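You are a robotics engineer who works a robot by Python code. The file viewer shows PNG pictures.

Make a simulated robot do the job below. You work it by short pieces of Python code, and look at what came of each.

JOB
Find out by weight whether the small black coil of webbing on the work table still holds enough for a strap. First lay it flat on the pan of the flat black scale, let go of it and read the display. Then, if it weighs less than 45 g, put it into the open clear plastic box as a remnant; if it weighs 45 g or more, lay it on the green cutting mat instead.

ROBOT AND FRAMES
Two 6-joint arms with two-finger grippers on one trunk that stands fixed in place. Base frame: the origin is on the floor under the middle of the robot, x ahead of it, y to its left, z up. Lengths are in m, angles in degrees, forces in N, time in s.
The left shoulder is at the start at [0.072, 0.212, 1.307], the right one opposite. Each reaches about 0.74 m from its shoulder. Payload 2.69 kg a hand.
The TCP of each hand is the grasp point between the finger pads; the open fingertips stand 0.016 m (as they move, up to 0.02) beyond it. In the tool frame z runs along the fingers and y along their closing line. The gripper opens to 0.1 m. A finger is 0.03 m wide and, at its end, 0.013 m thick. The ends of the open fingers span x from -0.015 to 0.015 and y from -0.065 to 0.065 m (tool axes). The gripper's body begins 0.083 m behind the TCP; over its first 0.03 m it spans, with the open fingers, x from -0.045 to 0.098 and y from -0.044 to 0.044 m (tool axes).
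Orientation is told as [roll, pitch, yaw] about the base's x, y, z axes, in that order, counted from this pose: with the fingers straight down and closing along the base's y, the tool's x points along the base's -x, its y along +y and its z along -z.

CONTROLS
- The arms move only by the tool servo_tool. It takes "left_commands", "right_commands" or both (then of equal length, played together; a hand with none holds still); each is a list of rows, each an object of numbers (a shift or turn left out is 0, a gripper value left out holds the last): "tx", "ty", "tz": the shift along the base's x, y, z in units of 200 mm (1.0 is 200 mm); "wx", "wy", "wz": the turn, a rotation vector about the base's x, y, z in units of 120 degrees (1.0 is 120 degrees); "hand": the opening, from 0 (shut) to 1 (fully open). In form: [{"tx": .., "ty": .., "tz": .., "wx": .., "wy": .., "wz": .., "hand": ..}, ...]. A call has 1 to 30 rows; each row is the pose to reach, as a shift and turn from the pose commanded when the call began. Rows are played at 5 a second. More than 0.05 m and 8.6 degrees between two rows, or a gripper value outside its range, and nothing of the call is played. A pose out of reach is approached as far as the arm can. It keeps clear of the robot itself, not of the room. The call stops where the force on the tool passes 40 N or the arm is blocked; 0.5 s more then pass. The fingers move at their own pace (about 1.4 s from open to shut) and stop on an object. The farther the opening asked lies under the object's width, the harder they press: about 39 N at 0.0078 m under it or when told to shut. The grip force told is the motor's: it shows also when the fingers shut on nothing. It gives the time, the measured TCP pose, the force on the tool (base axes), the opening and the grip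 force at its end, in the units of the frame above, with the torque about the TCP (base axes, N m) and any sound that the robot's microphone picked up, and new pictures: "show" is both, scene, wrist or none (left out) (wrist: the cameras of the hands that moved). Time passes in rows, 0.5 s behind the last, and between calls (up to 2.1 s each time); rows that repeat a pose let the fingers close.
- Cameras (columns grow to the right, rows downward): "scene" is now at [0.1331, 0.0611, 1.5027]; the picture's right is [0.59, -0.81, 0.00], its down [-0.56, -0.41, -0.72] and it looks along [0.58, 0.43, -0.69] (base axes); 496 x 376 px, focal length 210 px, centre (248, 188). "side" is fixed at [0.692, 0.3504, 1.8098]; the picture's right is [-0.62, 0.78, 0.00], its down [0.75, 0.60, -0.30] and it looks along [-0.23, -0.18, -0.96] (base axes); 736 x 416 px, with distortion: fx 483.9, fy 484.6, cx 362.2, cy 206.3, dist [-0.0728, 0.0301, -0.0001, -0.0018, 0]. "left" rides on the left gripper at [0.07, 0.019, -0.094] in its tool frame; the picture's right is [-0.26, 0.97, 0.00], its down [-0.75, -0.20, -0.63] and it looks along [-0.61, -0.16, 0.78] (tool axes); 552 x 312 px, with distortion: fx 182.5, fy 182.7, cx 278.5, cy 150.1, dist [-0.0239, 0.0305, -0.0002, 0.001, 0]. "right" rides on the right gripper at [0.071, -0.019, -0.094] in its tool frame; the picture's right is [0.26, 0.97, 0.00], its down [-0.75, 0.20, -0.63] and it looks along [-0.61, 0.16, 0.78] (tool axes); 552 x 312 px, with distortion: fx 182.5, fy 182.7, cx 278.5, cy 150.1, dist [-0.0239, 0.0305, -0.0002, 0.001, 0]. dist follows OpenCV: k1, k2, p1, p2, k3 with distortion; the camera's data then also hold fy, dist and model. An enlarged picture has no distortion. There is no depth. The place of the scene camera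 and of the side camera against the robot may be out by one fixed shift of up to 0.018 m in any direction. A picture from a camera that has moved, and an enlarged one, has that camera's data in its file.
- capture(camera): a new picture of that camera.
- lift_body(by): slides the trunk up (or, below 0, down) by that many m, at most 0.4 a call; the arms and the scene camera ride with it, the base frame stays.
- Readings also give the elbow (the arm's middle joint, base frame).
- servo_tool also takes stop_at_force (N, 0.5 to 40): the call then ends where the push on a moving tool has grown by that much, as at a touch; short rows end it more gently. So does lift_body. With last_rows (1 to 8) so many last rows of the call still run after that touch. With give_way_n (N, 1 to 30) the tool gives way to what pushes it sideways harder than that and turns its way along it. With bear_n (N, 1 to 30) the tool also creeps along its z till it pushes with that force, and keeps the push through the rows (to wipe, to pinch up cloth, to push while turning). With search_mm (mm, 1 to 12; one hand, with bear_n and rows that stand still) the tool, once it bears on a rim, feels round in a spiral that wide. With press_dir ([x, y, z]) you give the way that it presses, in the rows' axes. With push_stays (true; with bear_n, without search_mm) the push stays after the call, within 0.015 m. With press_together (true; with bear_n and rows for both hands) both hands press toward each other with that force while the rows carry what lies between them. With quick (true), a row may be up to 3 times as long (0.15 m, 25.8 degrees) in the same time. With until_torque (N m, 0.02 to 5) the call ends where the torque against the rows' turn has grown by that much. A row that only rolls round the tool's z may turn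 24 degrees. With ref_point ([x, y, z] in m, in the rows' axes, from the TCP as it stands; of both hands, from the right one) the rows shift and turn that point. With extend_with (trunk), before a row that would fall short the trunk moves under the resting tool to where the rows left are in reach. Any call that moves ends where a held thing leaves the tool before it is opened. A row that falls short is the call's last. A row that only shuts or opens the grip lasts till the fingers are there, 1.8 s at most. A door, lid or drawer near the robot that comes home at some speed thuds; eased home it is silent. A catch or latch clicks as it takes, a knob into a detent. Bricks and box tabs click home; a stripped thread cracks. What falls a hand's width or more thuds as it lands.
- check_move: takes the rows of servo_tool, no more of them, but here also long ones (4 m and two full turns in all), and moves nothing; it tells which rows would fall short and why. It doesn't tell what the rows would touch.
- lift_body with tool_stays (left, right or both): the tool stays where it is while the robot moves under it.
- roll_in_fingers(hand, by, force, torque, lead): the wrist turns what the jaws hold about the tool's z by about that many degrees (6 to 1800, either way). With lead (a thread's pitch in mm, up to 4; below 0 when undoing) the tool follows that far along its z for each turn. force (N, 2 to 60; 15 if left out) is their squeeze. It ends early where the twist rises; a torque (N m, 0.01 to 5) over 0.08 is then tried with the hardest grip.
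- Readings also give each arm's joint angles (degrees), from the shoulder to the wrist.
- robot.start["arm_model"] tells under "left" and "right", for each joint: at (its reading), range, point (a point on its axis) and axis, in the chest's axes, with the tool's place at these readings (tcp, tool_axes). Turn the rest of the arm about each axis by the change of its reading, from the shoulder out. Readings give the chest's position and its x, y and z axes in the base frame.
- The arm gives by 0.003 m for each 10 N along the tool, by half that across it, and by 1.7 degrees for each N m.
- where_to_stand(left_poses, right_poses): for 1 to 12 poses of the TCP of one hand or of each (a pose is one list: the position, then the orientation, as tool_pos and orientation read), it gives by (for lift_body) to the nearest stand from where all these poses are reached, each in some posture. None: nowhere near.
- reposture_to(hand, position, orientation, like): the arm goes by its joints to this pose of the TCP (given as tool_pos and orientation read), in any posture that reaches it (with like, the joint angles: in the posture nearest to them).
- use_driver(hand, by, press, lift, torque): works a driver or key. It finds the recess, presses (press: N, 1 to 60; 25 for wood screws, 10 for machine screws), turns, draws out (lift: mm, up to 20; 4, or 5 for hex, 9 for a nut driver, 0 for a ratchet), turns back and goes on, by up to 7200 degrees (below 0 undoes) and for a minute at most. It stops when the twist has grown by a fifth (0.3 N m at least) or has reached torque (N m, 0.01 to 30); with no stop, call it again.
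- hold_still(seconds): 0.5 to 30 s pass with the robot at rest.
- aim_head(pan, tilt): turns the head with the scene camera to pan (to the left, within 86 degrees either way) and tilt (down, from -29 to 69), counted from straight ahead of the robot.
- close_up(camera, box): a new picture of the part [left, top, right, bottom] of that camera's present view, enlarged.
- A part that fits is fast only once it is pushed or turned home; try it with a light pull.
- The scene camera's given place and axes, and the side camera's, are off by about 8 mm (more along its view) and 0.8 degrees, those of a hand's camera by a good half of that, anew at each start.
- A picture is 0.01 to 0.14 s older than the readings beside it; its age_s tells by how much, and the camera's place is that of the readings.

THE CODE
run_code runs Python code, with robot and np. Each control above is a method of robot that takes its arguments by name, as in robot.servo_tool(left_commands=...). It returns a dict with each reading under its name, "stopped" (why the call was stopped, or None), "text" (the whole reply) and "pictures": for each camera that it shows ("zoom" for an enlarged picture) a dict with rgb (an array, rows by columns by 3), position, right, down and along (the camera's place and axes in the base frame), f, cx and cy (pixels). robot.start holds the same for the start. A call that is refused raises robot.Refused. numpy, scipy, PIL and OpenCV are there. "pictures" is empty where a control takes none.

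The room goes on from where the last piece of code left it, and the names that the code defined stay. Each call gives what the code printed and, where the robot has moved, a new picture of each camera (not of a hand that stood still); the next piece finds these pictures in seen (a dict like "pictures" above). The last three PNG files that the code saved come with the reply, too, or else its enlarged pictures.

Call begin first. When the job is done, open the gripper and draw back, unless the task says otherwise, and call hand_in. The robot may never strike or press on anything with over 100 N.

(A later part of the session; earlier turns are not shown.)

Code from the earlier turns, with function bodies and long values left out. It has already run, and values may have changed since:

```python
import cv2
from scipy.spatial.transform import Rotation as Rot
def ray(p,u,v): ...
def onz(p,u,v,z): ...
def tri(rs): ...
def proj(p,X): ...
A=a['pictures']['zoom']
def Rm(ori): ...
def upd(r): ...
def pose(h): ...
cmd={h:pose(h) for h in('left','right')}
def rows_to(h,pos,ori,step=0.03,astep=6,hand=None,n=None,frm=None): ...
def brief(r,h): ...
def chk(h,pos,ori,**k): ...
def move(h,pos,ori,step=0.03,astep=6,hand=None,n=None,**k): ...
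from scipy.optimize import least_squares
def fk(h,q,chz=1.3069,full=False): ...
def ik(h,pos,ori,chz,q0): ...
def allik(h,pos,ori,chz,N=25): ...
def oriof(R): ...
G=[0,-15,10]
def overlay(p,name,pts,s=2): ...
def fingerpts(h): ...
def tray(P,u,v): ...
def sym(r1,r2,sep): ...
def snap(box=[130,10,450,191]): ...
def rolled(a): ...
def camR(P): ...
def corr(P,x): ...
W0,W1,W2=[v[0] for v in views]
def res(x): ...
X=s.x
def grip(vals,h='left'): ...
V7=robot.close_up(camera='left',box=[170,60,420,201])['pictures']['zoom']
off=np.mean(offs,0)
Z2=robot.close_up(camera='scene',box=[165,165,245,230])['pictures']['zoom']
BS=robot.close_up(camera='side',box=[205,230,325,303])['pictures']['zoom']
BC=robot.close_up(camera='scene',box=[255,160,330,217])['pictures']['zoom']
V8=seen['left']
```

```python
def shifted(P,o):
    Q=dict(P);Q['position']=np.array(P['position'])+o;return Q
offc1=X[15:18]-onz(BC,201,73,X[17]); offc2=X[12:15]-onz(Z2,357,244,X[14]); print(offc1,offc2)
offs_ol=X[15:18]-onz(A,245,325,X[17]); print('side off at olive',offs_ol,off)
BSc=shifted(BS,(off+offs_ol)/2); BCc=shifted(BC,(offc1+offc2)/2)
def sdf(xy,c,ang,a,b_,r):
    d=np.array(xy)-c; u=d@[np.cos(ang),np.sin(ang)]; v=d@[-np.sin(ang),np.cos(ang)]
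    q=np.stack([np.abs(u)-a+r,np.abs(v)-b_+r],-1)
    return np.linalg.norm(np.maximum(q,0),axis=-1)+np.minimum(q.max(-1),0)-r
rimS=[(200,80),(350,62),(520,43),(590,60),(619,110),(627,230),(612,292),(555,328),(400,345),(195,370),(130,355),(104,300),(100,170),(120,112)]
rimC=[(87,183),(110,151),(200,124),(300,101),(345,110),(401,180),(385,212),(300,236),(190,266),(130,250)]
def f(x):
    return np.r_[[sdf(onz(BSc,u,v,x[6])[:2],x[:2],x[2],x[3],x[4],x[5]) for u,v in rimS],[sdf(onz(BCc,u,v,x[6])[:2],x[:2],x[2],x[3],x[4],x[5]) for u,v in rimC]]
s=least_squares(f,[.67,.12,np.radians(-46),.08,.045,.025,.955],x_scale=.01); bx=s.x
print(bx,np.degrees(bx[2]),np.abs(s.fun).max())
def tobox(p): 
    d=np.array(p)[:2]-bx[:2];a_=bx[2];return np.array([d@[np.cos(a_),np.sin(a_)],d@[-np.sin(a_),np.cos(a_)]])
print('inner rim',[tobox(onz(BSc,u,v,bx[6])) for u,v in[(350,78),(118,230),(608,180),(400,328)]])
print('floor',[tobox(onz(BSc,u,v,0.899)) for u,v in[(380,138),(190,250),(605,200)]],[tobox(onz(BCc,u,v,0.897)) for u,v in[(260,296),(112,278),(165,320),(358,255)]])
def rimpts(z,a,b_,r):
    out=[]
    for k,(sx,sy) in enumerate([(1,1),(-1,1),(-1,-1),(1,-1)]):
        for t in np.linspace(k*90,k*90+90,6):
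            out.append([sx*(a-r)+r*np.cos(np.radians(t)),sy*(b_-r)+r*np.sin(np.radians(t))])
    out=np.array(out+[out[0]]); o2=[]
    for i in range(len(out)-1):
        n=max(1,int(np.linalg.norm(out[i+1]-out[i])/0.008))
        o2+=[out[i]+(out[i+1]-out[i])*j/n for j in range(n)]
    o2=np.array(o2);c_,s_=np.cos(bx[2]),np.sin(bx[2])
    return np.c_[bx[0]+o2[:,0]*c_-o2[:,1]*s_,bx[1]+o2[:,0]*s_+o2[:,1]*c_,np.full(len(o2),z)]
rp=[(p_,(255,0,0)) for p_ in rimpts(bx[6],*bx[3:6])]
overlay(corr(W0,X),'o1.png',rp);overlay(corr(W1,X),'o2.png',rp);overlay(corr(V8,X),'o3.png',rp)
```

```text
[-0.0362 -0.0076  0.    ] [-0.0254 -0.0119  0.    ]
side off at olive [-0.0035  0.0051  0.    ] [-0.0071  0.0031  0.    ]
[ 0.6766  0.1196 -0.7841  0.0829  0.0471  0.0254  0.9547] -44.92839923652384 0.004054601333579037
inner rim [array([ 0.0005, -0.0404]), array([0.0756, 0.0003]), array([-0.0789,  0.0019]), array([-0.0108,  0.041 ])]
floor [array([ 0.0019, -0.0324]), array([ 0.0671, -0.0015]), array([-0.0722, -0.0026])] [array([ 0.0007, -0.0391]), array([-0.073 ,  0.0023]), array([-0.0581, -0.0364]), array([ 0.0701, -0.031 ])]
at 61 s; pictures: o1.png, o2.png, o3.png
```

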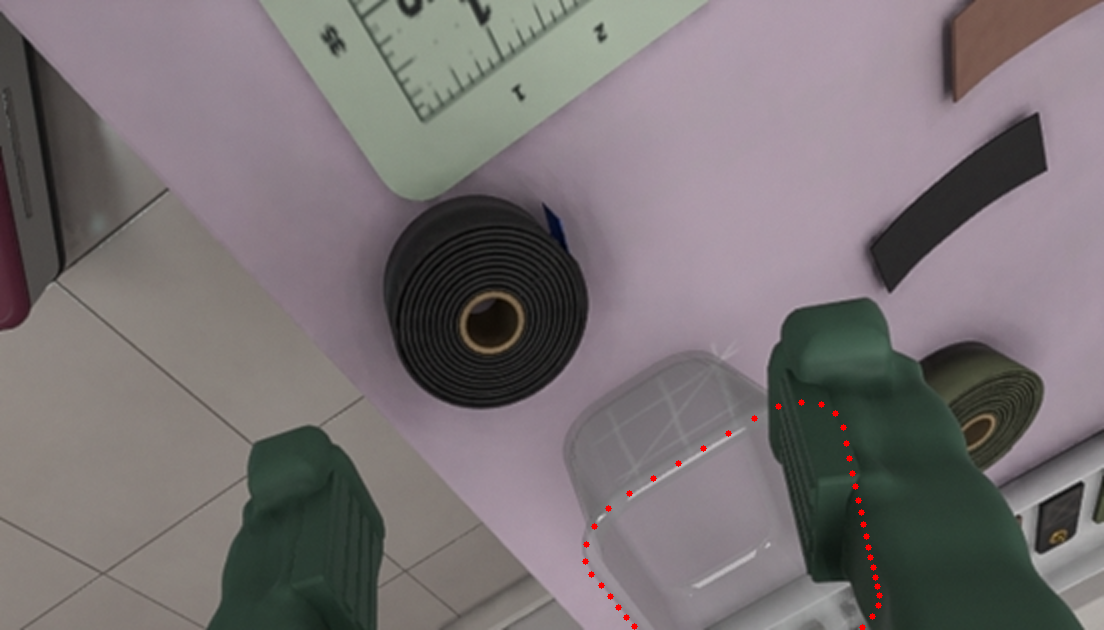

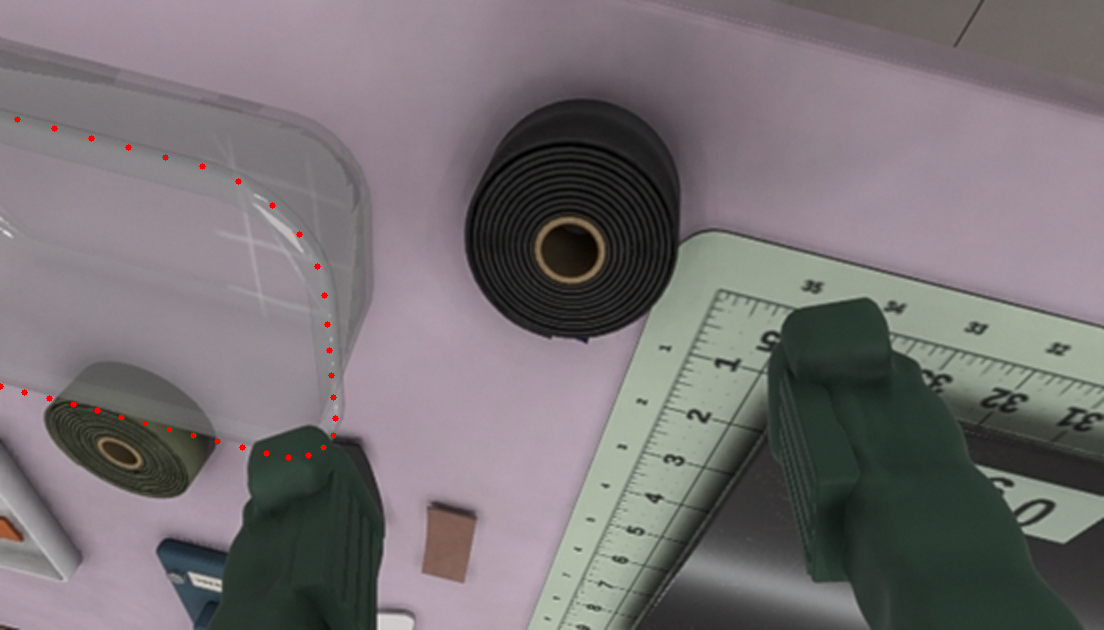

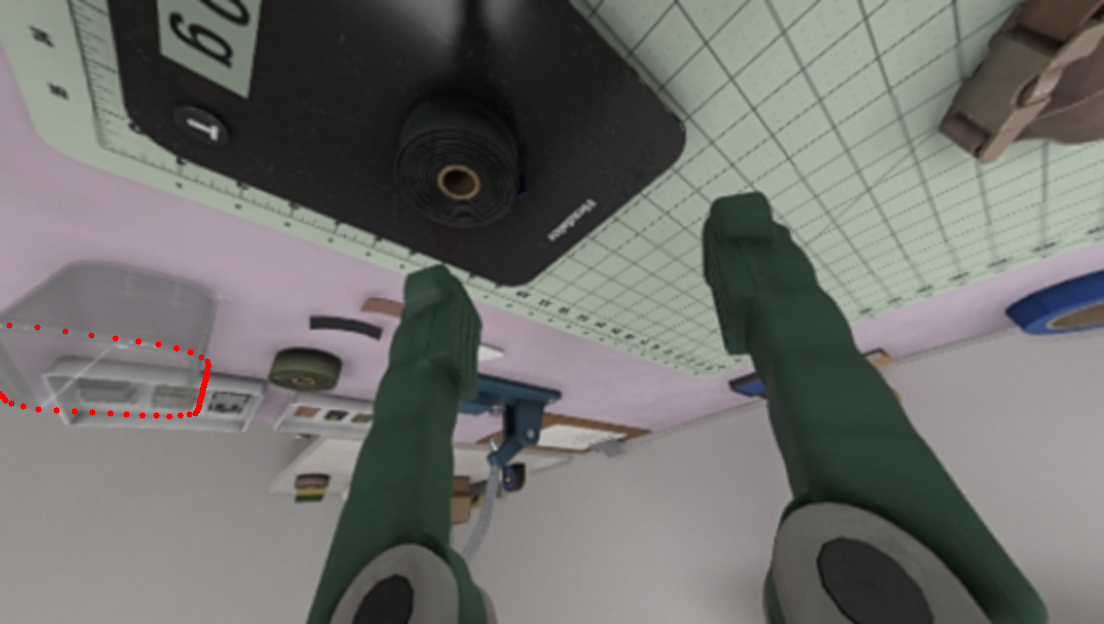

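```python
P7=corr(V7,X); Rg=Rm([-0.2,-15.1,9.9]); pg=np.array([0.5539,0.1975,0.9897])
def toolpt(P,u,v,xp):
    o_,d=ray(P,u,v); o_=Rg.T@(o_-pg); d=Rg.T@d; return o_+d*(xp-o_[0])/d[0]
for uv in [(418,90),(432,118),(447,127),(480,180),(525,230),(552,268)]: print('R',toolpt(P7,*uv,0.012))
for uv in [(110,160),(105,195),(90,222),(82,265),(63,312)]: print('L',toolpt(P7,*uv,0.012))
print('coil top centre in tool', Rg.T@(onz(P7,272.5,209,0.9897-0.9246+0.920)-pg))
def reach(pos,ori,chz,q0=[70,0,0,30,0,-70,50]):
    return ik('left',np.array(pos),ori,chz,q0)
ub=np.array([np.cos(bx[2]),np.sin(bx[2]),0]);vb=np.array([-np.sin(bx[2]),np.cos(bx[2]),0]);cb=np.array([bx[0],bx[1],0])
for yaw in (25,35,45):
  for th in (20,25,30):
    for chz in (1.2,1.12):
        c_=cb-0.02*ub+0.002*vb; d=np.array([np.cos(np.radians(yaw)),np.sin(np.radians(yaw)),0])
        pos=c_-0.012*np.tan(np.radians(th))*d+[0,0,0.928]
        q,e=reach(pos,[0,-th,yaw],chz); print(yaw,th,chz,pos,q.round(0),round(e,4))
```

```text
R [0.012  0.0495 0.0263]
R [0.012  0.0476 0.0098]
R [0.012  0.0492 0.0042]
R [ 0.012   0.0473 -0.0177]
R [ 0.012   0.0481 -0.0332]
R [ 0.012   0.0476 -0.042 ]
L [ 0.012  -0.0494  0.0273]
L [ 0.012  -0.0454  0.0071]
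L [ 0.012  -0.0466 -0.0044]
L [ 0.012  -0.0436 -0.0206]
L [ 0.012  -0.0436 -0.0339]
coil top centre in tool [-0.0049  0.0011  0.0061]
25 20 1.2 [0.6599 0.1333 0.928 ] [ 74.  -3.   0.  20.  -4. -75.  47.] 0.0
25 20 1.12 [0.6599 0.1333 0.928 ] [ 76.  -1.   0.  34.  -2. -91.  45.] 0.0
25 25 1.2 [0.6588 0.1328 0.928 ] [ 66.  -5.   0.  35. -11. -79.  47.] 0.0
25 25 1.12 [0.6588 0.1328 0.928 ] [ 71.  -3.   0.  44.  -8. -93.  44.] 0.0
25 30 1.2 [0.6576 0.1323 0.928 ] [ 61.  -7.   0.  43. -18. -78.  47.] 0.0
25 30 1.12 [0.6576 0.1323 0.928 ] [ 66.  -6.   0.  51. -14. -92.  44.] 0.0
35 20 1.2 [0.6603 0.1327 0.928 ] [ 78.  -4.   0.  10.  -5. -71.  58.] 0.0051
35 20 1.12 [0.6603 0.1327 0.928 ] [ 82.  -2.   0.  21.  -3. -86.  56.] 0.0
35 25 1.2 [0.6593 0.132  0.928 ] [ 73.  -6.   0.  20. -12. -75.  60.] 0.0
35 25 1.12 [0.6593 0.132  0.928 ] [ 75.  -4.   0.  34. -10. -90.  56.] 0.0
35 30 1.2 [0.6582 0.1312 0.928 ] [ 66.  -8.   0.  31. -20. -77.  61.] 0.0
35 30 1.12 [0.6582 0.1312 0.928 ] [ 71.  -6.   0.  41. -17. -91.  56.] 0.0
45 20 1.2 [0.6607 0.1321 0.928 ] [ 79.  -5.   0.  10.  -7. -73.  69.] 0.0126
45 20 1.12 [0.6607 0.1321 0.928 ] [ 87.  -2.   0.  11.  -3. -82.  66.] 0.0061
45 25 1.2 [0.6599 0.1312 0.928 ] [ 78.  -6.   0.   8. -13. -71.  72.] 0.0075
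45 25 1.12 [0.6599 0.1312 0.928 ] [ 87.  -4.   0.   9.  -8. -80.  69.] 0.0002
45 30 1.2 [0.6589 0.1303 0.928 ] [ 78.  -8.   0.   7. -19. -69.  76.] 0.0031
45 30 1.12 [0.6589 0.1303 0.928 ] [ 78.  -6.   0.  26. -17. -87.  69.] 0.0
at 61 s; pictures: none, as the robot has not moved
```

```python
ZF=0.899
def wall_clear(Pts):
    z=Pts[:,2]; t=np.clip((z-ZF)/(0.955-ZF),0,1)
    d=Pts[:,:2]-bx[:2]; u=d@ub[:2]; v=d@vb[:2]; r=0.019
    q=np.stack([np.abs(u)-(0.070+0.007*t)+r,np.abs(v)-(0.034+0.007*t)+r],-1)
    sd=-(np.linalg.norm(np.maximum(q,0),axis=-1)+np.minimum(q.max(-1),0)-r)
    up=np.maximum(z-0.956,0)
    return np.where(up>0,np.hypot(np.maximum(sd,0),up),sd).min()
fp=np.array([[x,s*y,z] for x in(-.015,.015) for s in(-1,1) for y in(.029,.051) for z in np.linspace(-.07,.018,23)])
cp=np.array([[.029*np.cos(t),.029*np.sin(t),0] for t in np.linspace(0,2*np.pi,24)])
resu=[]
for yaw in (25,30,35,40,45):
  for th in (15,18,21,24,27,30):
    ori=[0,-th,yaw];R_=Rm(ori);d=np.array([np.cos(np.radians(yaw)),np.sin(np.radians(yaw)),0])
    for u in (-0.024,-0.02,-0.016,-0.012,-0.008,-0.004,0):
      best=None
      for v in (-0.002,0,0.001,0.002,0.003,0.004):
        c_=cb+u*ub+v*vb
        pos=c_-0.011*np.tan(np.radians(th))*d+[0,0,ZF+0.028]
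        cf=wall_clear(pos+fp@R_.T); cc=wall_clear(c_+cp+[0,0,ZF])
        if best is None or min(cf,cc+0.002)>best[0]: best=(min(cf,cc+0.002),cf,cc,v,pos)
      if best[0]>0.003:
        q,e=reach(best[4],ori,1.13)
        if e<2e-4 and q[3]>14: resu.append((round(best[0],4),round(best[1],4),round(best[2],4),yaw,th,u,best[3],best[4],q.round(0)))
resu.sort(key=lambda t:-t[0])
for t in resu[:20]: print(t)
```

```text
(np.float64(0.003), np.float64(0.0031), np.float64(0.001), 40, 27, -0.012, 0.004, array([0.6666, 0.1273, 0.927 ]), array([ 82.,  -5.,   0.,  16., -11., -80.,  65.]))
at 61 s; pictures: none, as the robot has not moved
```

```python
resu=[]
for yaw in (35,40,45):
 for ph in (4,6,8,10):
  for th in (15,18,21):
    Rl=Rm([0,-th,yaw]); d=np.array([np.cos(np.radians(yaw)),np.sin(np.radians(yaw)),0])
    Rt=Rot.from_rotvec(-d*np.radians(ph)).as_matrix(); R_=Rt@Rl; ori=oriof(R_)
    for u in (-0.016,-0.012,-0.008,-0.004,0):
      best=None
      for v in (0,0.001,0.002,0.003):
        c_=cb+u*ub+v*vb+[0,0,ZF+0.029*np.sin(np.radians(ph))]
        pos=c_+Rt@(-0.011*np.tan(np.radians(th))*d+[0,0,0.0286])
        cf=wall_clear(pos+fp@R_.T); cc=wall_clear(c_+cp@Rt.T)
        if best is None or min(cf,cc+0.003)>best[0]: best=(min(cf,cc+0.003),cf,cc,v,pos)
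      if best[0]>0.005:
        q,e=reach(best[4],ori,1.13)
        if e<2e-4 and q[3]>16: resu.append((float(round(best[0],4)),float(round(best[1],4)),float(round(best[2],4)),yaw,th,ph,u,best[3],best[4],ori.round(1),q.round(0)))
resu.sort(key=lambda t:(t[5],-t[0]))
for t in resu[:40]: print(*t)
```

```text
0.0074 0.0074 0.0052 40 21 4 -0.008 0 [0.6664 0.1241 0.9296] [ -4.3 -20.9  41.5] [ 82.  -3.   0.  19.  -3. -82.  63.]
0.0064 0.0064 0.0042 40 21 4 -0.012 0.001 [0.6643 0.1276 0.9296] [ -4.3 -20.9  41.5] [ 79.  -3.   0.  25.  -4. -86.  62.]
0.0059 0.0059 0.0032 35 21 4 -0.008 0.002 [0.6677 0.1259 0.9296] [ -4.3 -20.9  36.5] [ 79.  -2.   0.  26.  -3. -85.  57.]
0.0059 0.0059 0.0032 35 21 4 -0.004 0.002 [0.6706 0.1231 0.9296] [ -4.3 -20.9  36.5] [ 82.  -2.   0.  20.  -2. -81.  57.]
0.0058 0.0058 0.0042 35 18 4 -0.012 0.001 [0.6647 0.1284 0.9296] [ -4.2 -18.   36.3] [ 81.  -1.   0.  22.   1. -85.  56.]
0.0053 0.0053 0.0032 35 21 4 -0.012 0.002 [0.6649 0.1287 0.9296] [ -4.3 -20.9  36.5] [ 77.  -2.   0.  31.  -3. -87.  56.]
0.0084 0.0093 0.0054 40 18 6 -0.008 0 [0.6663 0.1253 0.9305] [ -6.3 -17.9  41.9] [ 82.  -1.   0.  21.   1. -84.  61.]
0.0084 0.0084 0.0054 40 21 6 -0.004 0 [0.6686 0.122  0.9305] [ -6.4 -20.9  42.3] [ 79.  -3.   0.  25.  -3. -84.  63.]
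0.0084 0.0084 0.0054 40 21 6 0 0 [0.6714 0.1192 0.9305] [ -6.4 -20.9  42.3] [ 83.  -3.   0.  18.  -2. -80.  63.]
0.0078 0.0078 0.0054 40 21 6 -0.008 0 [0.6658 0.1249 0.9305] [ -6.4 -20.9  42.3] [ 77.  -3.   0.  30.  -4. -87.  62.]
0.0073 0.0073 0.0053 35 18 6 -0.008 0 [0.6663 0.1257 0.9305] [ -6.3 -17.9  36.9] [ 79.  -1.   0.  28.   2. -86.  56.]
0.0073 0.0073 0.0053 35 18 6 -0.004 0 [0.6691 0.1229 0.9305] [ -6.3 -17.9  36.9] [ 82.  -1.   0.  21.   2. -83.  56.]
0.007 0.007 0.0044 45 21 6 -0.008 0.001 [0.6665 0.1251 0.9305] [ -6.4 -20.9  47.3] [ 81.  -3.   0.  22.  -4. -84.  68.]
0.0064 0.0067 0.0034 45 18 6 -0.012 0.002 [0.6649 0.1291 0.9305] [ -6.3 -17.9  46.9] [ 84.  -1.   0.  17.   0. -82.  66.]
0.0063 0.0069 0.0033 35 21 6 -0.008 0.002 [0.6672 0.1267 0.9305] [ -6.4 -20.9  37.3] [ 75.  -2.   0.  34.  -2. -88.  56.]
0.0063 0.0069 0.0033 35 21 6 -0.004 0.002 [0.67   0.1239 0.9305] [ -6.4 -20.9  37.3] [ 77.  -2.   0.  30.  -2. -85.  57.]
0.0063 0.0069 0.0033 35 21 6 0 0.002 [0.6728 0.1211 0.9305] [ -6.4 -20.9  37.3] [ 79.  -2.   0.  25.  -1. -83.  57.]
0.0056 0.0056 0.0034 40 18 6 -0.012 0.002 [0.6648 0.1295 0.9305] [ -6.3 -17.9  41.9] [ 79.  -1.   0.  26.   1. -86.  61.]
0.0054 0.0054 0.0024 40 21 6 -0.012 0.003 [0.6651 0.1298 0.9305] [ -6.4 -20.9  42.3] [ 76.  -2.   0.  32.  -4. -88.  61.]
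0.0054 0.0058 0.0024 45 21 6 -0.012 0.003 [0.6651 0.1294 0.9305] [ -6.4 -20.9  47.3] [ 79.  -2.   0.  26.  -4. -86.  67.]
0.0085 0.0109 0.0055 40 18 8 -0.004 0 [0.6685 0.1232 0.9314] [ -8.4 -17.8  42.6] [ 79.  -1.   0.  27.   1. -85.  62.]
0.0085 0.0116 0.0055 40 18 8 0 0 [0.6713 0.1204 0.9314] [ -8.4 -17.8  42.6] [ 82.  -1.   0.  20.   2. -82.  62.]
0.0085 0.0093 0.0055 40 21 8 -0.004 0 [0.668  0.1228 0.9314] [ -8.6 -20.8  43.1] [ 76.  -2.   0.  33.  -3. -87.  62.]
0.0085 0.0096 0.0055 40 21 8 0 0 [0.6708 0.12   0.9314] [ -8.6 -20.8  43.1] [ 77.  -2.   0.  30.  -3. -85.  63.]
0.0085 0.0093 0.0055 45 18 8 -0.004 0 [0.6684 0.1228 0.9314] [ -8.4 -17.8  47.6] [ 82.  -1.   0.  20.   1. -82.  67.]
0.0084 0.0101 0.0054 35 15 8 -0.004 0 [0.6691 0.124  0.9314] [ -8.3 -14.9  37.1] [ 83.   1.   0.  19.   7. -82.  55.]
0.0082 0.0082 0.0054 35 18 8 -0.004 0 [0.6685 0.1237 0.9314] [ -8.4 -17.8  37.6] [ 77.  -1.   0.  31.   2. -87.  56.]
0.0082 0.0082 0.0054 35 18 8 0 0 [0.6714 0.1209 0.9314] [ -8.4 -17.8  37.6] [ 79.  -1.   0.  27.   3. -84.  56.]
0.0079 0.0079 0.0055 45 21 8 0 0 [0.6708 0.1195 0.9314] [ -8.6 -20.8  48.1] [ 81.  -3.   0.  23.  -3. -82.  69.]
0.0078 0.0078 0.0055 40 15 8 -0.008 0 [0.6661 0.1264 0.9314] [ -8.3 -14.9  42.1] [ 81.   0.   0.  23.   5. -85.  60.]
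0.0075 0.0076 0.0045 40 18 8 -0.008 0.001 [0.6663 0.1268 0.9314] [ -8.4 -17.8  42.6] [ 77.  -1.   0.  31.   1. -87.  61.]
0.0075 0.0075 0.0045 45 18 8 -0.008 0.001 [0.6663 0.1263 0.9314] [ -8.4 -17.8  47.6] [ 79.  -1.   0.  26.  -0. -86.  67.]
0.0075 0.0077 0.0045 45 21 8 -0.004 0.001 [0.6687 0.123  0.9314] [ -8.6 -20.8  48.1] [ 78.  -3.   0.  27.  -4. -85.  68.]
0.0073 0.0073 0.0044 35 21 8 -0.004 0.001 [0.6687 0.124  0.9314] [ -8.6 -20.8  38.1] [ 74.  -2.   0.  37.  -2. -88.  57.]
0.0073 0.0073 0.0044 35 21 8 0 0.001 [0.6715 0.1212 0.9314] [ -8.6 -20.8  38.1] [ 76.  -2.   0.  34.  -1. -86.  57.]
0.0065 0.0067 0.0035 40 21 8 -0.008 0.002 [0.6665 0.127  0.9314] [ -8.6 -20.8  43.1] [ 74.  -2.   0.  36.  -3. -88.  62.]
0.0062 0.0062 0.0035 45 21 8 -0.008 0.002 [0.6665 0.1265 0.9314] [ -8.6 -20.8  48.1] [ 77.  -3.   0.  31.  -4. -87.  67.]
0.0061 0.0061 0.0044 35 15 8 -0.008 0.001 [0.6669 0.1276 0.9314] [ -8.3 -14.9  37.1] [ 80.   1.   0.  26.   6. -86.  55.]
0.0059 0.0059 0.0044 35 18 8 -0.008 0.001 [0.6664 0.1272 0.9314] [ -8.4 -17.8  37.6] [ 76.  -0.   0.  34.   2. -89.  56.]
0.0056 0.0056 0.0035 45 15 8 -0.012 0.002 [0.6646 0.1303 0.9314] [ -8.3 -14.9  47.1] [ 82.   0.   0.  22.   4. -85.  65.]
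at 61 s; pictures: none, as the robot has not moved
```

```python
G2=[0,-18,10]
move('left',[0.541,0.420,0.995],G2,step=0.012,hand=0.8)
move('left',[0.541,0.420,0.955],G2,step=0.006,stop_at_force=4)
move('left',[0.541,0.420,0.9445],G2,step=0.0012,stop_at_force=3)
V9=robot.close_up(camera='left',box=[170,60,420,201])['pictures']['zoom']
Z=robot.close_up(camera='side',box=[380,260,520,370])['pictures']['zoom']
```

```text
t 62.2 stopped None | left [0.5423, 0.4185, 0.9972] [0.5, -17.9, 9.9] F [0.2, -1.0, 0.4] w 0.0795 ff 0.0 q [31.8, 32.8, 0.0, 79.6, 28.2, -94.3, 12.8] elb [0.2493, 0.3499, 1.1214] chest [0.0001, -0.0009, 1.3065]
t 64.2 stopped None | left [0.5415, 0.4204, 0.9535] [0.3, -17.8, 10.0] F [-1.1, -1.4, 0.1] w 0.0795 ff 0.1 q [30.4, 29.9, 0.0, 72.9, 25.5, -86.8, 10.1] elb [0.2471, 0.3407, 1.1138] chest [0.0001, -0.0006, 1.3065]
t 66.3 stopped None | left [0.541, 0.4205, 0.9446] [0.3, -17.8, 10.0] F [0.3, 0.3, -0.5] w 0.0795 ff 0.1 q [30.5, 29.3, 0.0, 70.8, 25.0, -84.9, 9.4] elb [0.2452, 0.3369, 1.1074] chest [-0.0, -0.0006, 1.3065]
at 66 s; pictures: scene, left, side, 122_zoom.png, 123_zoom.png
```

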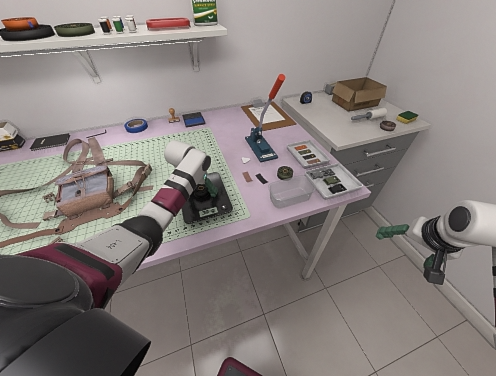

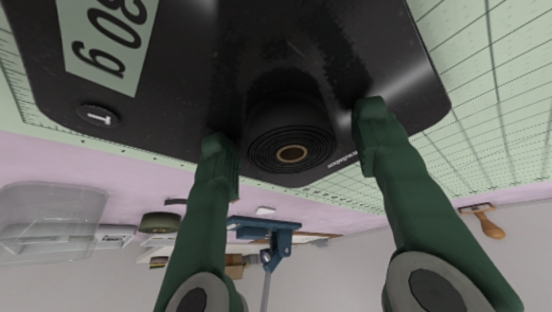

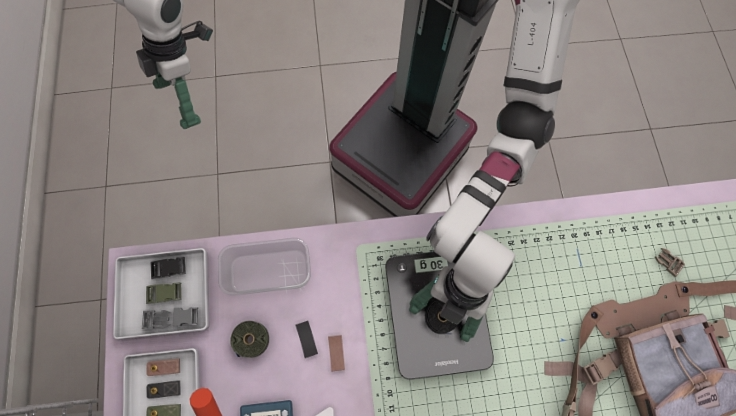

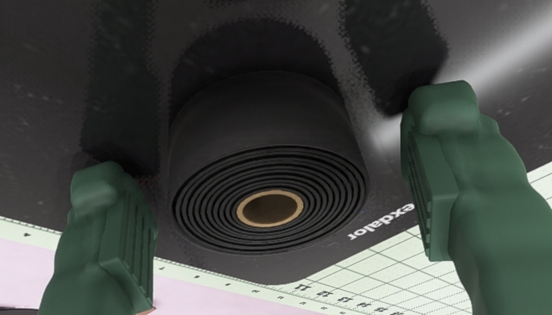

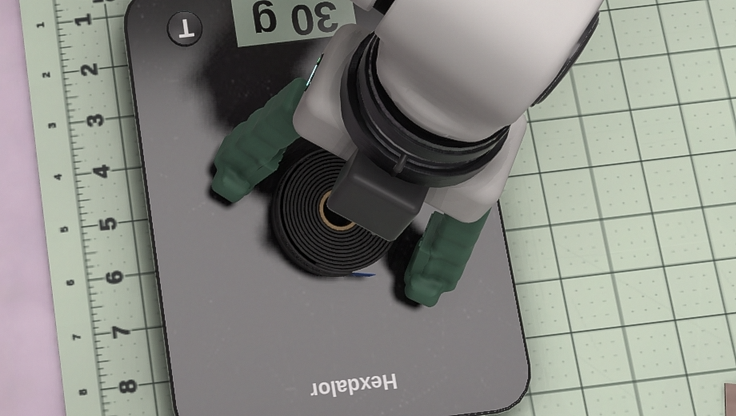

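```python
move('left',[0.541,0.420,0.945],G2,n=1)
grip([0.7,0.62,0.56,0.51,0.51,0.51])
gp=pose('left')
move('left',[0.541,0.420,0.96],G2,step=0.005)
move('left',[0.545,0.415,1.005],G2,step=0.012)
V10=robot.close_up(camera='left',box=[170,60,420,201])['pictures']['zoom']
PB=[-6.3,-17.9,41.9]
for chz in (1.307,1.25,1.2,1.16,1.13):
    for pos,ori in (([0.61,0.25,1.005],[0,-18,25]),([0.6663,0.1253,1.0],PB),([0.6663,0.1253,0.9305],PB)):
        q,e=reach(pos,ori,chz); print(chz,pos,q.round(0),round(e,4),fk('left',q,chz,True)[2][3])
```

```text
t 66.5 stopped None | left [0.541, 0.4204, 0.9446] [0.3, -17.8, 10.0] F [0.4, 0.3, 0.0] w 0.0795 ff 0.0 q [30.5, 29.3, 0.0, 70.8, 25.0, -84.8, 9.4] elb [0.2452, 0.3369, 1.1074] chest [0.0001, -0.0006, 1.3065]
t 68.9 stopped None | left [0.541, 0.4203, 0.9448] [0.0, -17.8, 10.0] F [-0.1, -1.0, 1.4] w 0.0575 ff 22.4 q [30.4, 29.6, 0.0, 70.9, 25.6, -84.7, 9.4] elb [0.2457, 0.3359, 1.109] chest [-0.0, -0.0008, 1.3065]
t 71.0 stopped None | left [0.5426, 0.4212, 0.96] [0.3, -17.8, 9.9] F [0.1, 0.7, 0.3] w 0.0574 ff 18.8 q [30.9, 30.4, 0.0, 73.2, 26.0, -87.5, 10.2] elb [0.2445, 0.3412, 1.1134] chest [-0.0001, -0.0007, 1.3065]
t 72.2 stopped None | left [0.5445, 0.4154, 1.0046] [0.3, -17.8, 9.9] F [-0.4, -0.9, -1.2] w 0.0574 ff 21.4 q [33.1, 32.8, 0.0, 79.5, 28.2, -95.5, 13.1] elb [0.254, 0.349, 1.1266] chest [-0.0002, -0.0006, 1.3065]
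1.307 [0.61, 0.25, 1.005] [ 49.   7.   0.  61.   0. -94.  34.] 0.0 [0.3165 0.2088 1.1415]
1.307 [0.6663, 0.1253, 1.0] [ 75.  -4.   0.  11.  -3. -65.  64.] 0.0105 [0.3539 0.1218 1.2467]
1.307 [0.6663, 0.1253, 0.9305] [ 67.  -6.   0.  10.  -7. -54.  66.] 0.0271 [0.3423 0.1257 1.2107]
1.25 [0.61, 0.25, 1.005] [  53.    9.    0.   67.    2. -104.   34.] 0.0 [0.3291 0.2129 1.1028]
1.25 [0.6663, 0.1253, 1.0] [ 81.  -2.   0.  11.   0. -72.  62.] 0.0022 [0.3603 0.1199 1.2205]
1.25 [0.6663, 0.1253, 0.9305] [ 73.  -4.   0.  11.  -4. -63.  64.] 0.0129 [0.3521 0.1224 1.1831]
1.2 [0.61, 0.25, 1.005] [  58.   11.    0.   70.    4. -111.   35.] 0.0 [0.3425 0.216  1.0759]
1.2 [0.6663, 0.1253, 1.0] [ 82.  -1.   0.  21.   1. -84.  61.] 0.0 [0.3627 0.1247 1.1765]
1.2 [0.6663, 0.1253, 0.9305] [ 79.  -3.   0.  11.  -1. -70.  63.] 0.0045 [0.3584 0.1204 1.1599]
1.16 [0.61, 0.25, 1.005] [  63.   12.    0.   70.    6. -115.   35.] 0.0026 [0.3536 0.2174 1.0596]
1.16 [0.6663, 0.1253, 1.0] [ 85.   0.   0.  23.   3. -89.  61.] 0.0 [0.3651 0.1254 1.1553]
1.16 [0.6663, 0.1253, 0.9305] [ 83.  -2.   0.  12.   1. -75.  62.] 0.0003 [0.3618 0.1195 1.1418]
1.13 [0.61, 0.25, 1.005] [  68.   14.    0.   65.    7. -115.   35.] 0.0127 [0.3631 0.2158 1.0554]
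1.13 [0.6663, 0.1253, 1.0] [ 90.   1.   0.  20.   4. -90.  60.] 0.0 [0.3655 0.1232 1.1506]
1.13 [0.6663, 0.1253, 0.9305] [ 82.  -1.   0.  21.   1. -84.  61.] 0.0 [0.3627 0.1247 1.1067]
at 72 s; pictures: scene, left, side, 129_zoom.png
```

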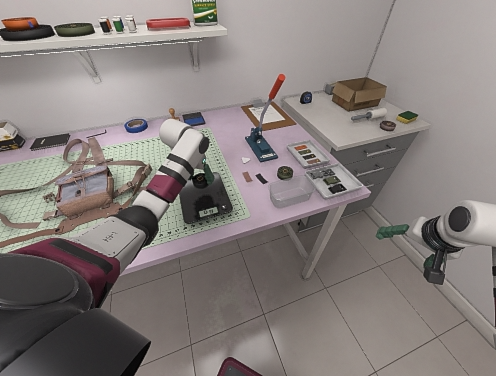

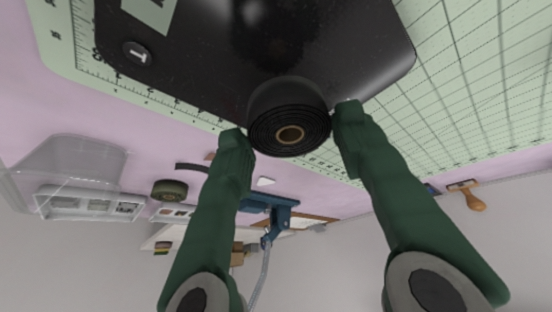

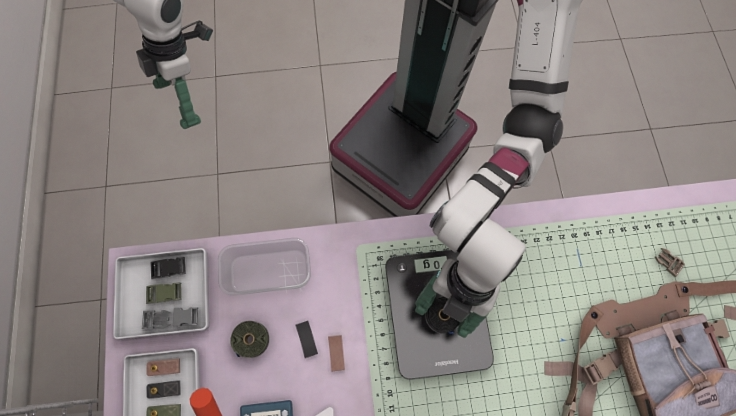

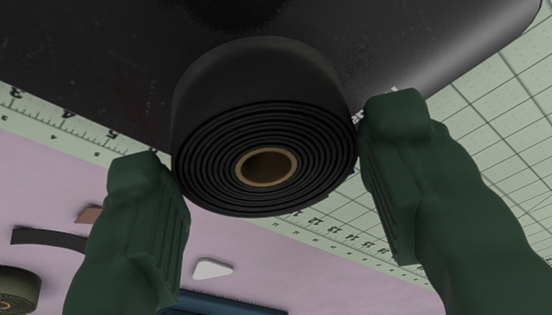

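```python
def ringfit(P,show=False):
    im=P['rgb'].astype(float); m=((im[...,0]-im[...,2]>28)&(im[...,0]>85)&(im[...,0]>im[...,1]+8)).astype(np.uint8)
    m[:, :200]=0;m[:,340:]=0;m[:120]=0;m[260:]=0
    cs,_=cv2.findContours(m,cv2.RETR_EXTERNAL,cv2.CHAIN_APPROX_NONE)
    c_=max(cs,key=lambda c:cv2.contourArea(cv2.convexHull(c)))
    return cv2.fitEllipse(cv2.convexHull(c_))
def coil_in_tool(P,ps,wref=None):
    (u,v),(e1,e2),an=ringfit(P); Pc=corr(P,X); o_,d=ray(Pc,u,v)
    depth=0.0191*P['f']/max(e1,e2); pt=o_+d*depth/(d@Pc['along'])
    R_=Rm(ps[1]); return (round(u,1),round(v,1),round(e1,1),round(e2,1)),pt,R_.T@(pt-ps[0])
print(coil_in_tool(V7,(pg,[-0.2,-15.1,9.9])))
print(coil_in_tool(V9,(np.array([0.541,0.4205,0.9446]),[0.3,-17.8,10])))
print(coil_in_tool(V10,pose('left')))
Z=robot.close_up(camera='side',box=[400,280,500,350])['pictures']['zoom']
Z2=robot.close_up(camera='scene',box=[175,155,240,205])['pictures']['zoom']
V11=robot.close_up(camera='left',box=[170,60,420,201])['pictures']['zoom']
```

```text
((272.3, 209.2, 36.2, 65.2), array([0.5579, 0.1995, 0.9865]), array([-0.0033,  0.0013,  0.0042]))
((269.6, 208.3, 35.9, 67.0), array([0.5425, 0.4215, 0.9418]), array([-0.0007,  0.0007,  0.0031]))
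((265.6, 166.8, 37.1, 60.6), array([0.5509, 0.4178, 0.9848]), array([-0.0004,  0.0011,  0.0209]))
at 72 s; pictures: 131_zoom.png, 132_zoom.png, 133_zoom.png
```

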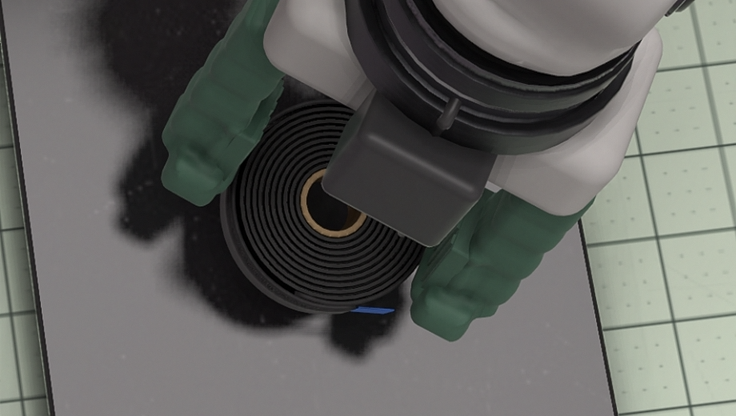

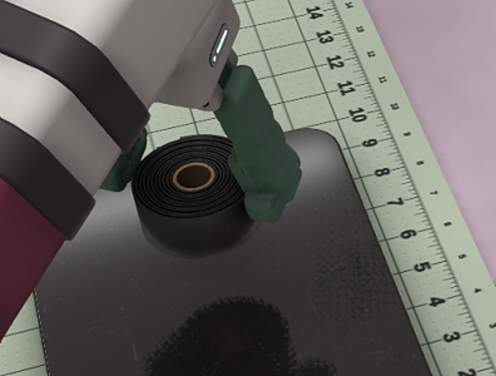

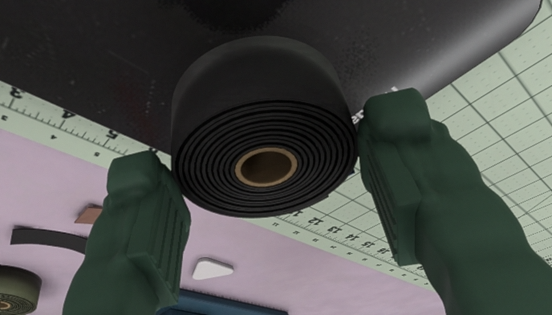

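```python
move('left',[0.545,0.415,0.972],G2,step=0.003,stop_at_force=2.5)
print(coil_in_tool(robot.close_up(camera='left',box=[170,60,420,201])['pictures']['zoom'],pose('left')))
r=move('left',[0.545,0.415,0.954],G2,n=24,stop_at_force=2)
V12=robot.close_up(camera='left',box=[170,60,420,201])['pictures']['zoom']
Z2=robot.close_up(camera='scene',box=[170,165,245,225])['pictures']['zoom']
print(coil_in_tool(V12,pose('left')))
```

```text
t 74.9 stopped None | left [0.5447, 0.4144, 0.9705] [0.4, -17.7, 9.8] F [-0.8, 0.0, 0.4] w 0.0574 ff 21.0 q [31.6, 30.3, 0.0, 75.3, 25.8, -90.1, 11.3] elb [0.2502, 0.3403, 1.119] chest [0.0002, -0.0007, 1.3065]
((265.5, 166.8, 37.4, 61.2), array([0.5482, 0.4177, 0.9528]), array([0.0016, 0.0025, 0.0181]))
!! time: 79.1
left_tool_pos: [0.5437, 0.4135, 0.9596]
left_orientation: [0.2, -17.8, 9.9]
left_force: [-0.2, 0.5, 0.9]
left_moment: [0.01, 0.02, 0.0]
left_width: 0.0574
left_finger_force: 21.0
left_joint angles: [31.2, 29.5, 0.0, 73.4, 25.0, -87.8, 10.5]
left_elbow: [0.248, 0.336, 1.1132]
right_tool_pos: [0.5412, -0.2099, 1.005]
right_orientation: [8.2, -16.8, -17.1]
right_force: [0.3, 0.4, -0.6]
right_moment: [0.0, -0.01, 0.0]
right_width: 0.1
right_finger_force: 0.0
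right_joint angles: [34.9, 22.1, 0.0, 85.0, -155.8, 99.8, -154.8]
right_elbow: [0.269, -0.3004, 1.1107]
left joints allow a turn about the tool's z of: [180.0, -160.0]
trunk travel left (down, up): [-0.866, 0.074]
chest position: [-0.0, -0.0007, 1.3065]
chest axes: [[1.0, 0.0, -0.0001], [0.0, 1.0, 0.0], [0.0001, 0.0, 1.0]]
head pan, tilt: [25.0, 45.1]
stopped in row 18 (left hand): the force on the tool changed by as much as was asked; the commanded pose now lies on the row's line, as far along as the tool got
t 79.1 stopped stopped in row 18 (left hand): the force on the tool changed by as much as was asked; the commanded pose now lies on the row's line, as far along as the tool got | left [0.5437, 0.4135, 0.9596] [0.2, -17.8, 9.9] F [-0.2, 0.5, 0.9] w 0.0574 ff 21.0 q [31.2, 29.5, 0.0, 73.4, 25.0, -87.8, 10.5] elb [0.248, 0.336, 1.1132] chest [-0.0, -0.0007, 1.3065]
((265.6, 166.8, 37.2, 60.8), array([0.5485, 0.4167, 0.9406]), array([0.0007, 0.0022, 0.0197]))
at 79 s; pictures: scene, left, side, 135_zoom.png, 137_zoom.png, 138_zoom.png
```

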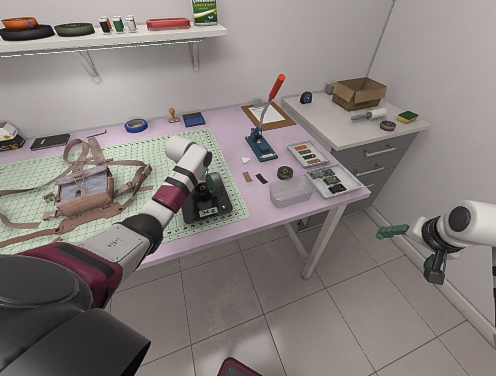

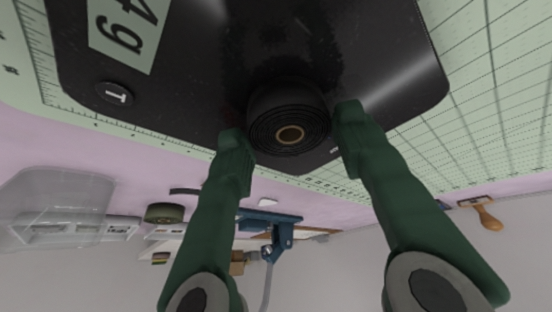

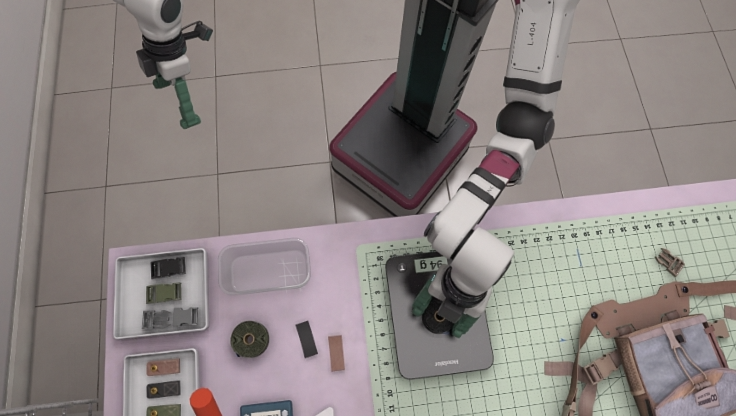

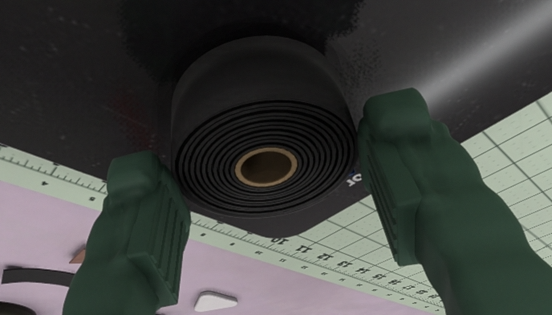

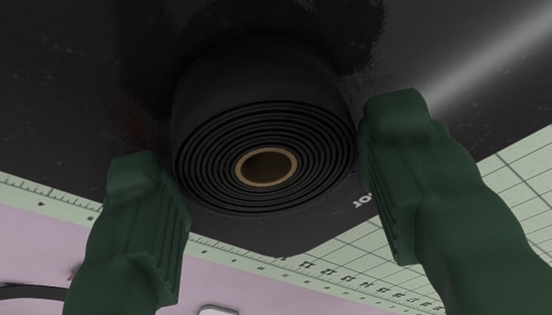

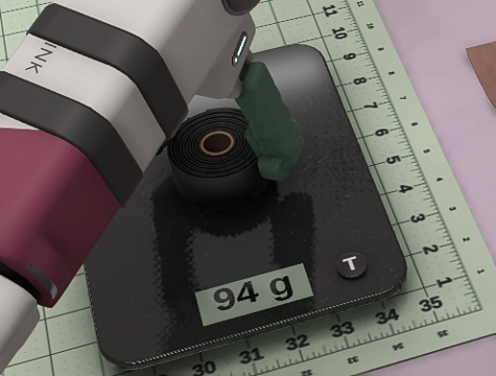

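```python
grip([0.58,0.64,0.72,0.8,0.8,0.8])
V13=robot.close_up(camera='left',box=[170,60,420,201])['pictures']['zoom']
print(coil_in_tool(V13,pose('left')), onz(corr(V13,X),*ringfit(V13)[0],0.9418), onz(corr(V9,X),*ringfit(V9)[0],0.9418))
cmd['left']=pose('left')
move('left',[0.5445,0.4155,0.9435],G2,step=0.0012,stop_at_force=3)
V14=robot.close_up(camera='left',box=[170,60,420,201])['pictures']['zoom']
print(coil_in_tool(V14,pose('left')))
Z2=robot.close_up(camera='scene',box=[170,165,245,225])['pictures']['zoom']
```

```text
t 81.5 stopped None | left [0.545, 0.4141, 0.9594] [0.2, -17.8, 9.9] F [0.1, 1.0, 0.3] w 0.0801 ff 0.0 q [31.3, 29.5, 0.0, 73.0, 25.0, -87.7, 10.4] elb [0.25, 0.3367, 1.1141] chest [-0.0, -0.0006, 1.3065]
((265.5, 167.0, 37.8, 61.6), array([0.5474, 0.4174, 0.941 ]), array([0.0028, 0.0028, 0.0184])) [0.5464 0.4173 0.9418] [0.5425 0.4215 0.9418]
t 84.7 stopped None | left [0.5446, 0.4158, 0.9448] [0.0, -17.8, 10.2] F [0.2, 0.4, 0.4] w 0.0801 ff 0.1 q [31.0, 28.8, 0.0, 70.3, 24.7, -84.7, 9.8] elb [0.2484, 0.3381, 1.109] chest [0.0001, -0.0006, 1.3065]
((266.7, 208.9, 35.6, 66.8), array([0.5476, 0.4169, 0.942 ]), array([-0.0022,  0.0005,  0.0036]))
at 85 s; pictures: scene, left, side, 141_zoom.png, 143_zoom.png, 144_zoom.png
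```

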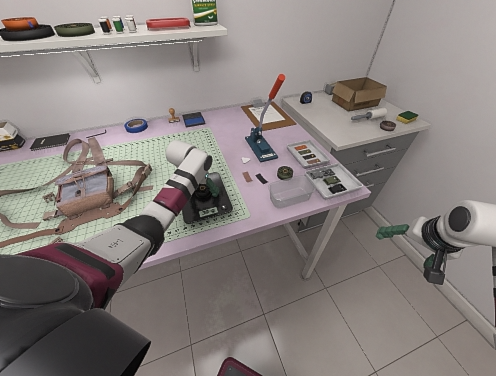

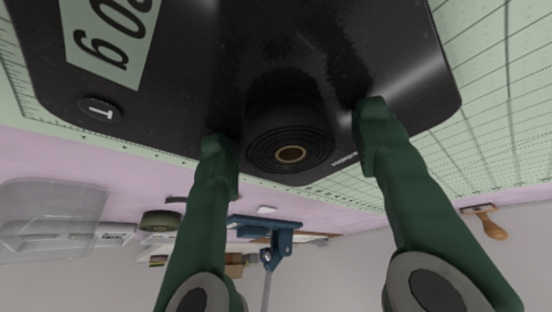

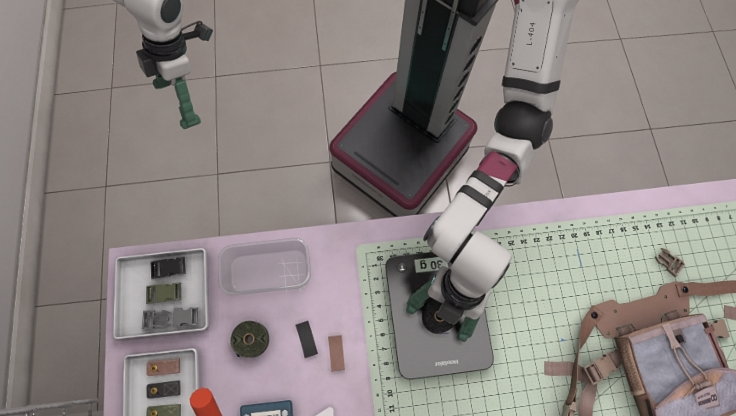

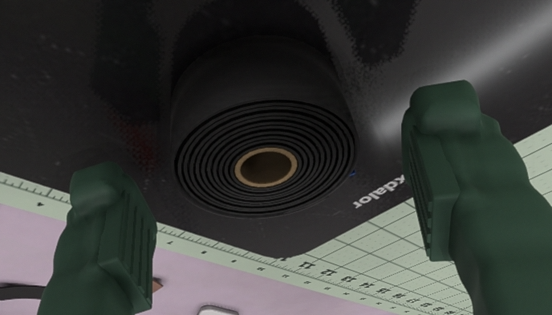

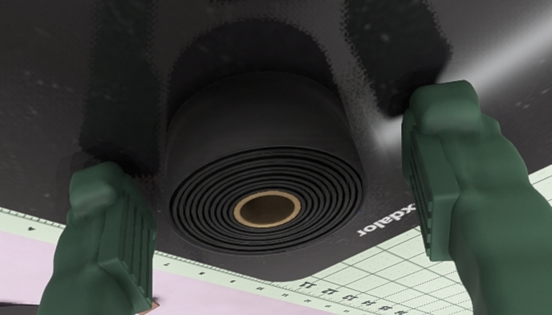

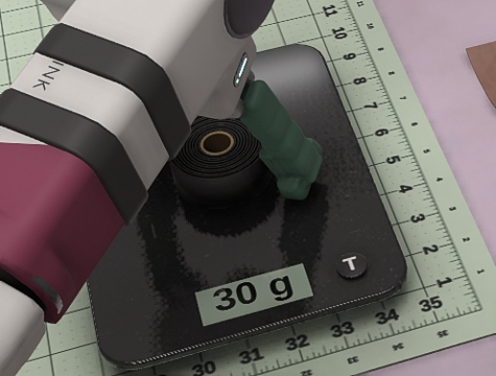

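```python
def look():
    P=robot.close_up(camera='left',box=[170,60,420,201])['pictures']['zoom']; print('   ring',coil_in_tool(P,pose('left'))); return P
grip([0.7,0.62,0.57,0.52,0.48,0.48,0.48,0.48])
gp=pose('left'); look()
move('left',[0.5445,0.4155,0.950],G2,step=0.002); look()
move('left',[0.5445,0.4155,0.962],G2,step=0.003); Vh=look()
```

```text
t 87.5 stopped None | left [0.5446, 0.4156, 0.9445] [0.0, -18.1, 10.3] F [-0.1, -0.8, 1.0] w 0.0576 ff 37.4 q [30.8, 28.8, 0.0, 70.5, 24.5, -84.4, 9.9] elb [0.2477, 0.3347, 1.1089] chest [0.0001, -0.0007, 1.3065]
   ring ((271.4, 208.2, 35.7, 67.2), array([0.5465, 0.4183, 0.9424]), array([-0.0016,  0.0024,  0.0027]))
t 88.6 stopped None | left [0.5451, 0.4163, 0.9495] [0.0, -18.1, 10.3] F [0.6, -0.9, 0.1] w 0.0576 ff 37.4 q [30.9, 29.1, 0.0, 71.7, 24.8, -85.6, 10.2] elb [0.2509, 0.3366, 1.1117] chest [-0.0, -0.0006, 1.3065]
   ring ((271.5, 208.5, 34.1, 65.9), array([0.5484, 0.4186, 0.9471]), array([-0.0027,  0.0017,  0.0034]))
t 89.9 stopped None | left [0.5443, 0.416, 0.9627] [0.0, -18.1, 10.3] F [-1.0, -0.6, 0.1] w 0.0576 ff 37.8 q [31.0, 30.1, 0.0, 74.0, 25.7, -87.9, 11.0] elb [0.2495, 0.3383, 1.1113] chest [-0.0, -0.0006, 1.3065]
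   ring ((271.4, 208.4, 34.7, 66.0), array([0.5472, 0.4177, 0.9598]), array([-0.0021,  0.0012,  0.0038]))
at 90 s; pictures: scene, left, side, 147_zoom.png, 149_zoom.png, 151_zoom.png
```

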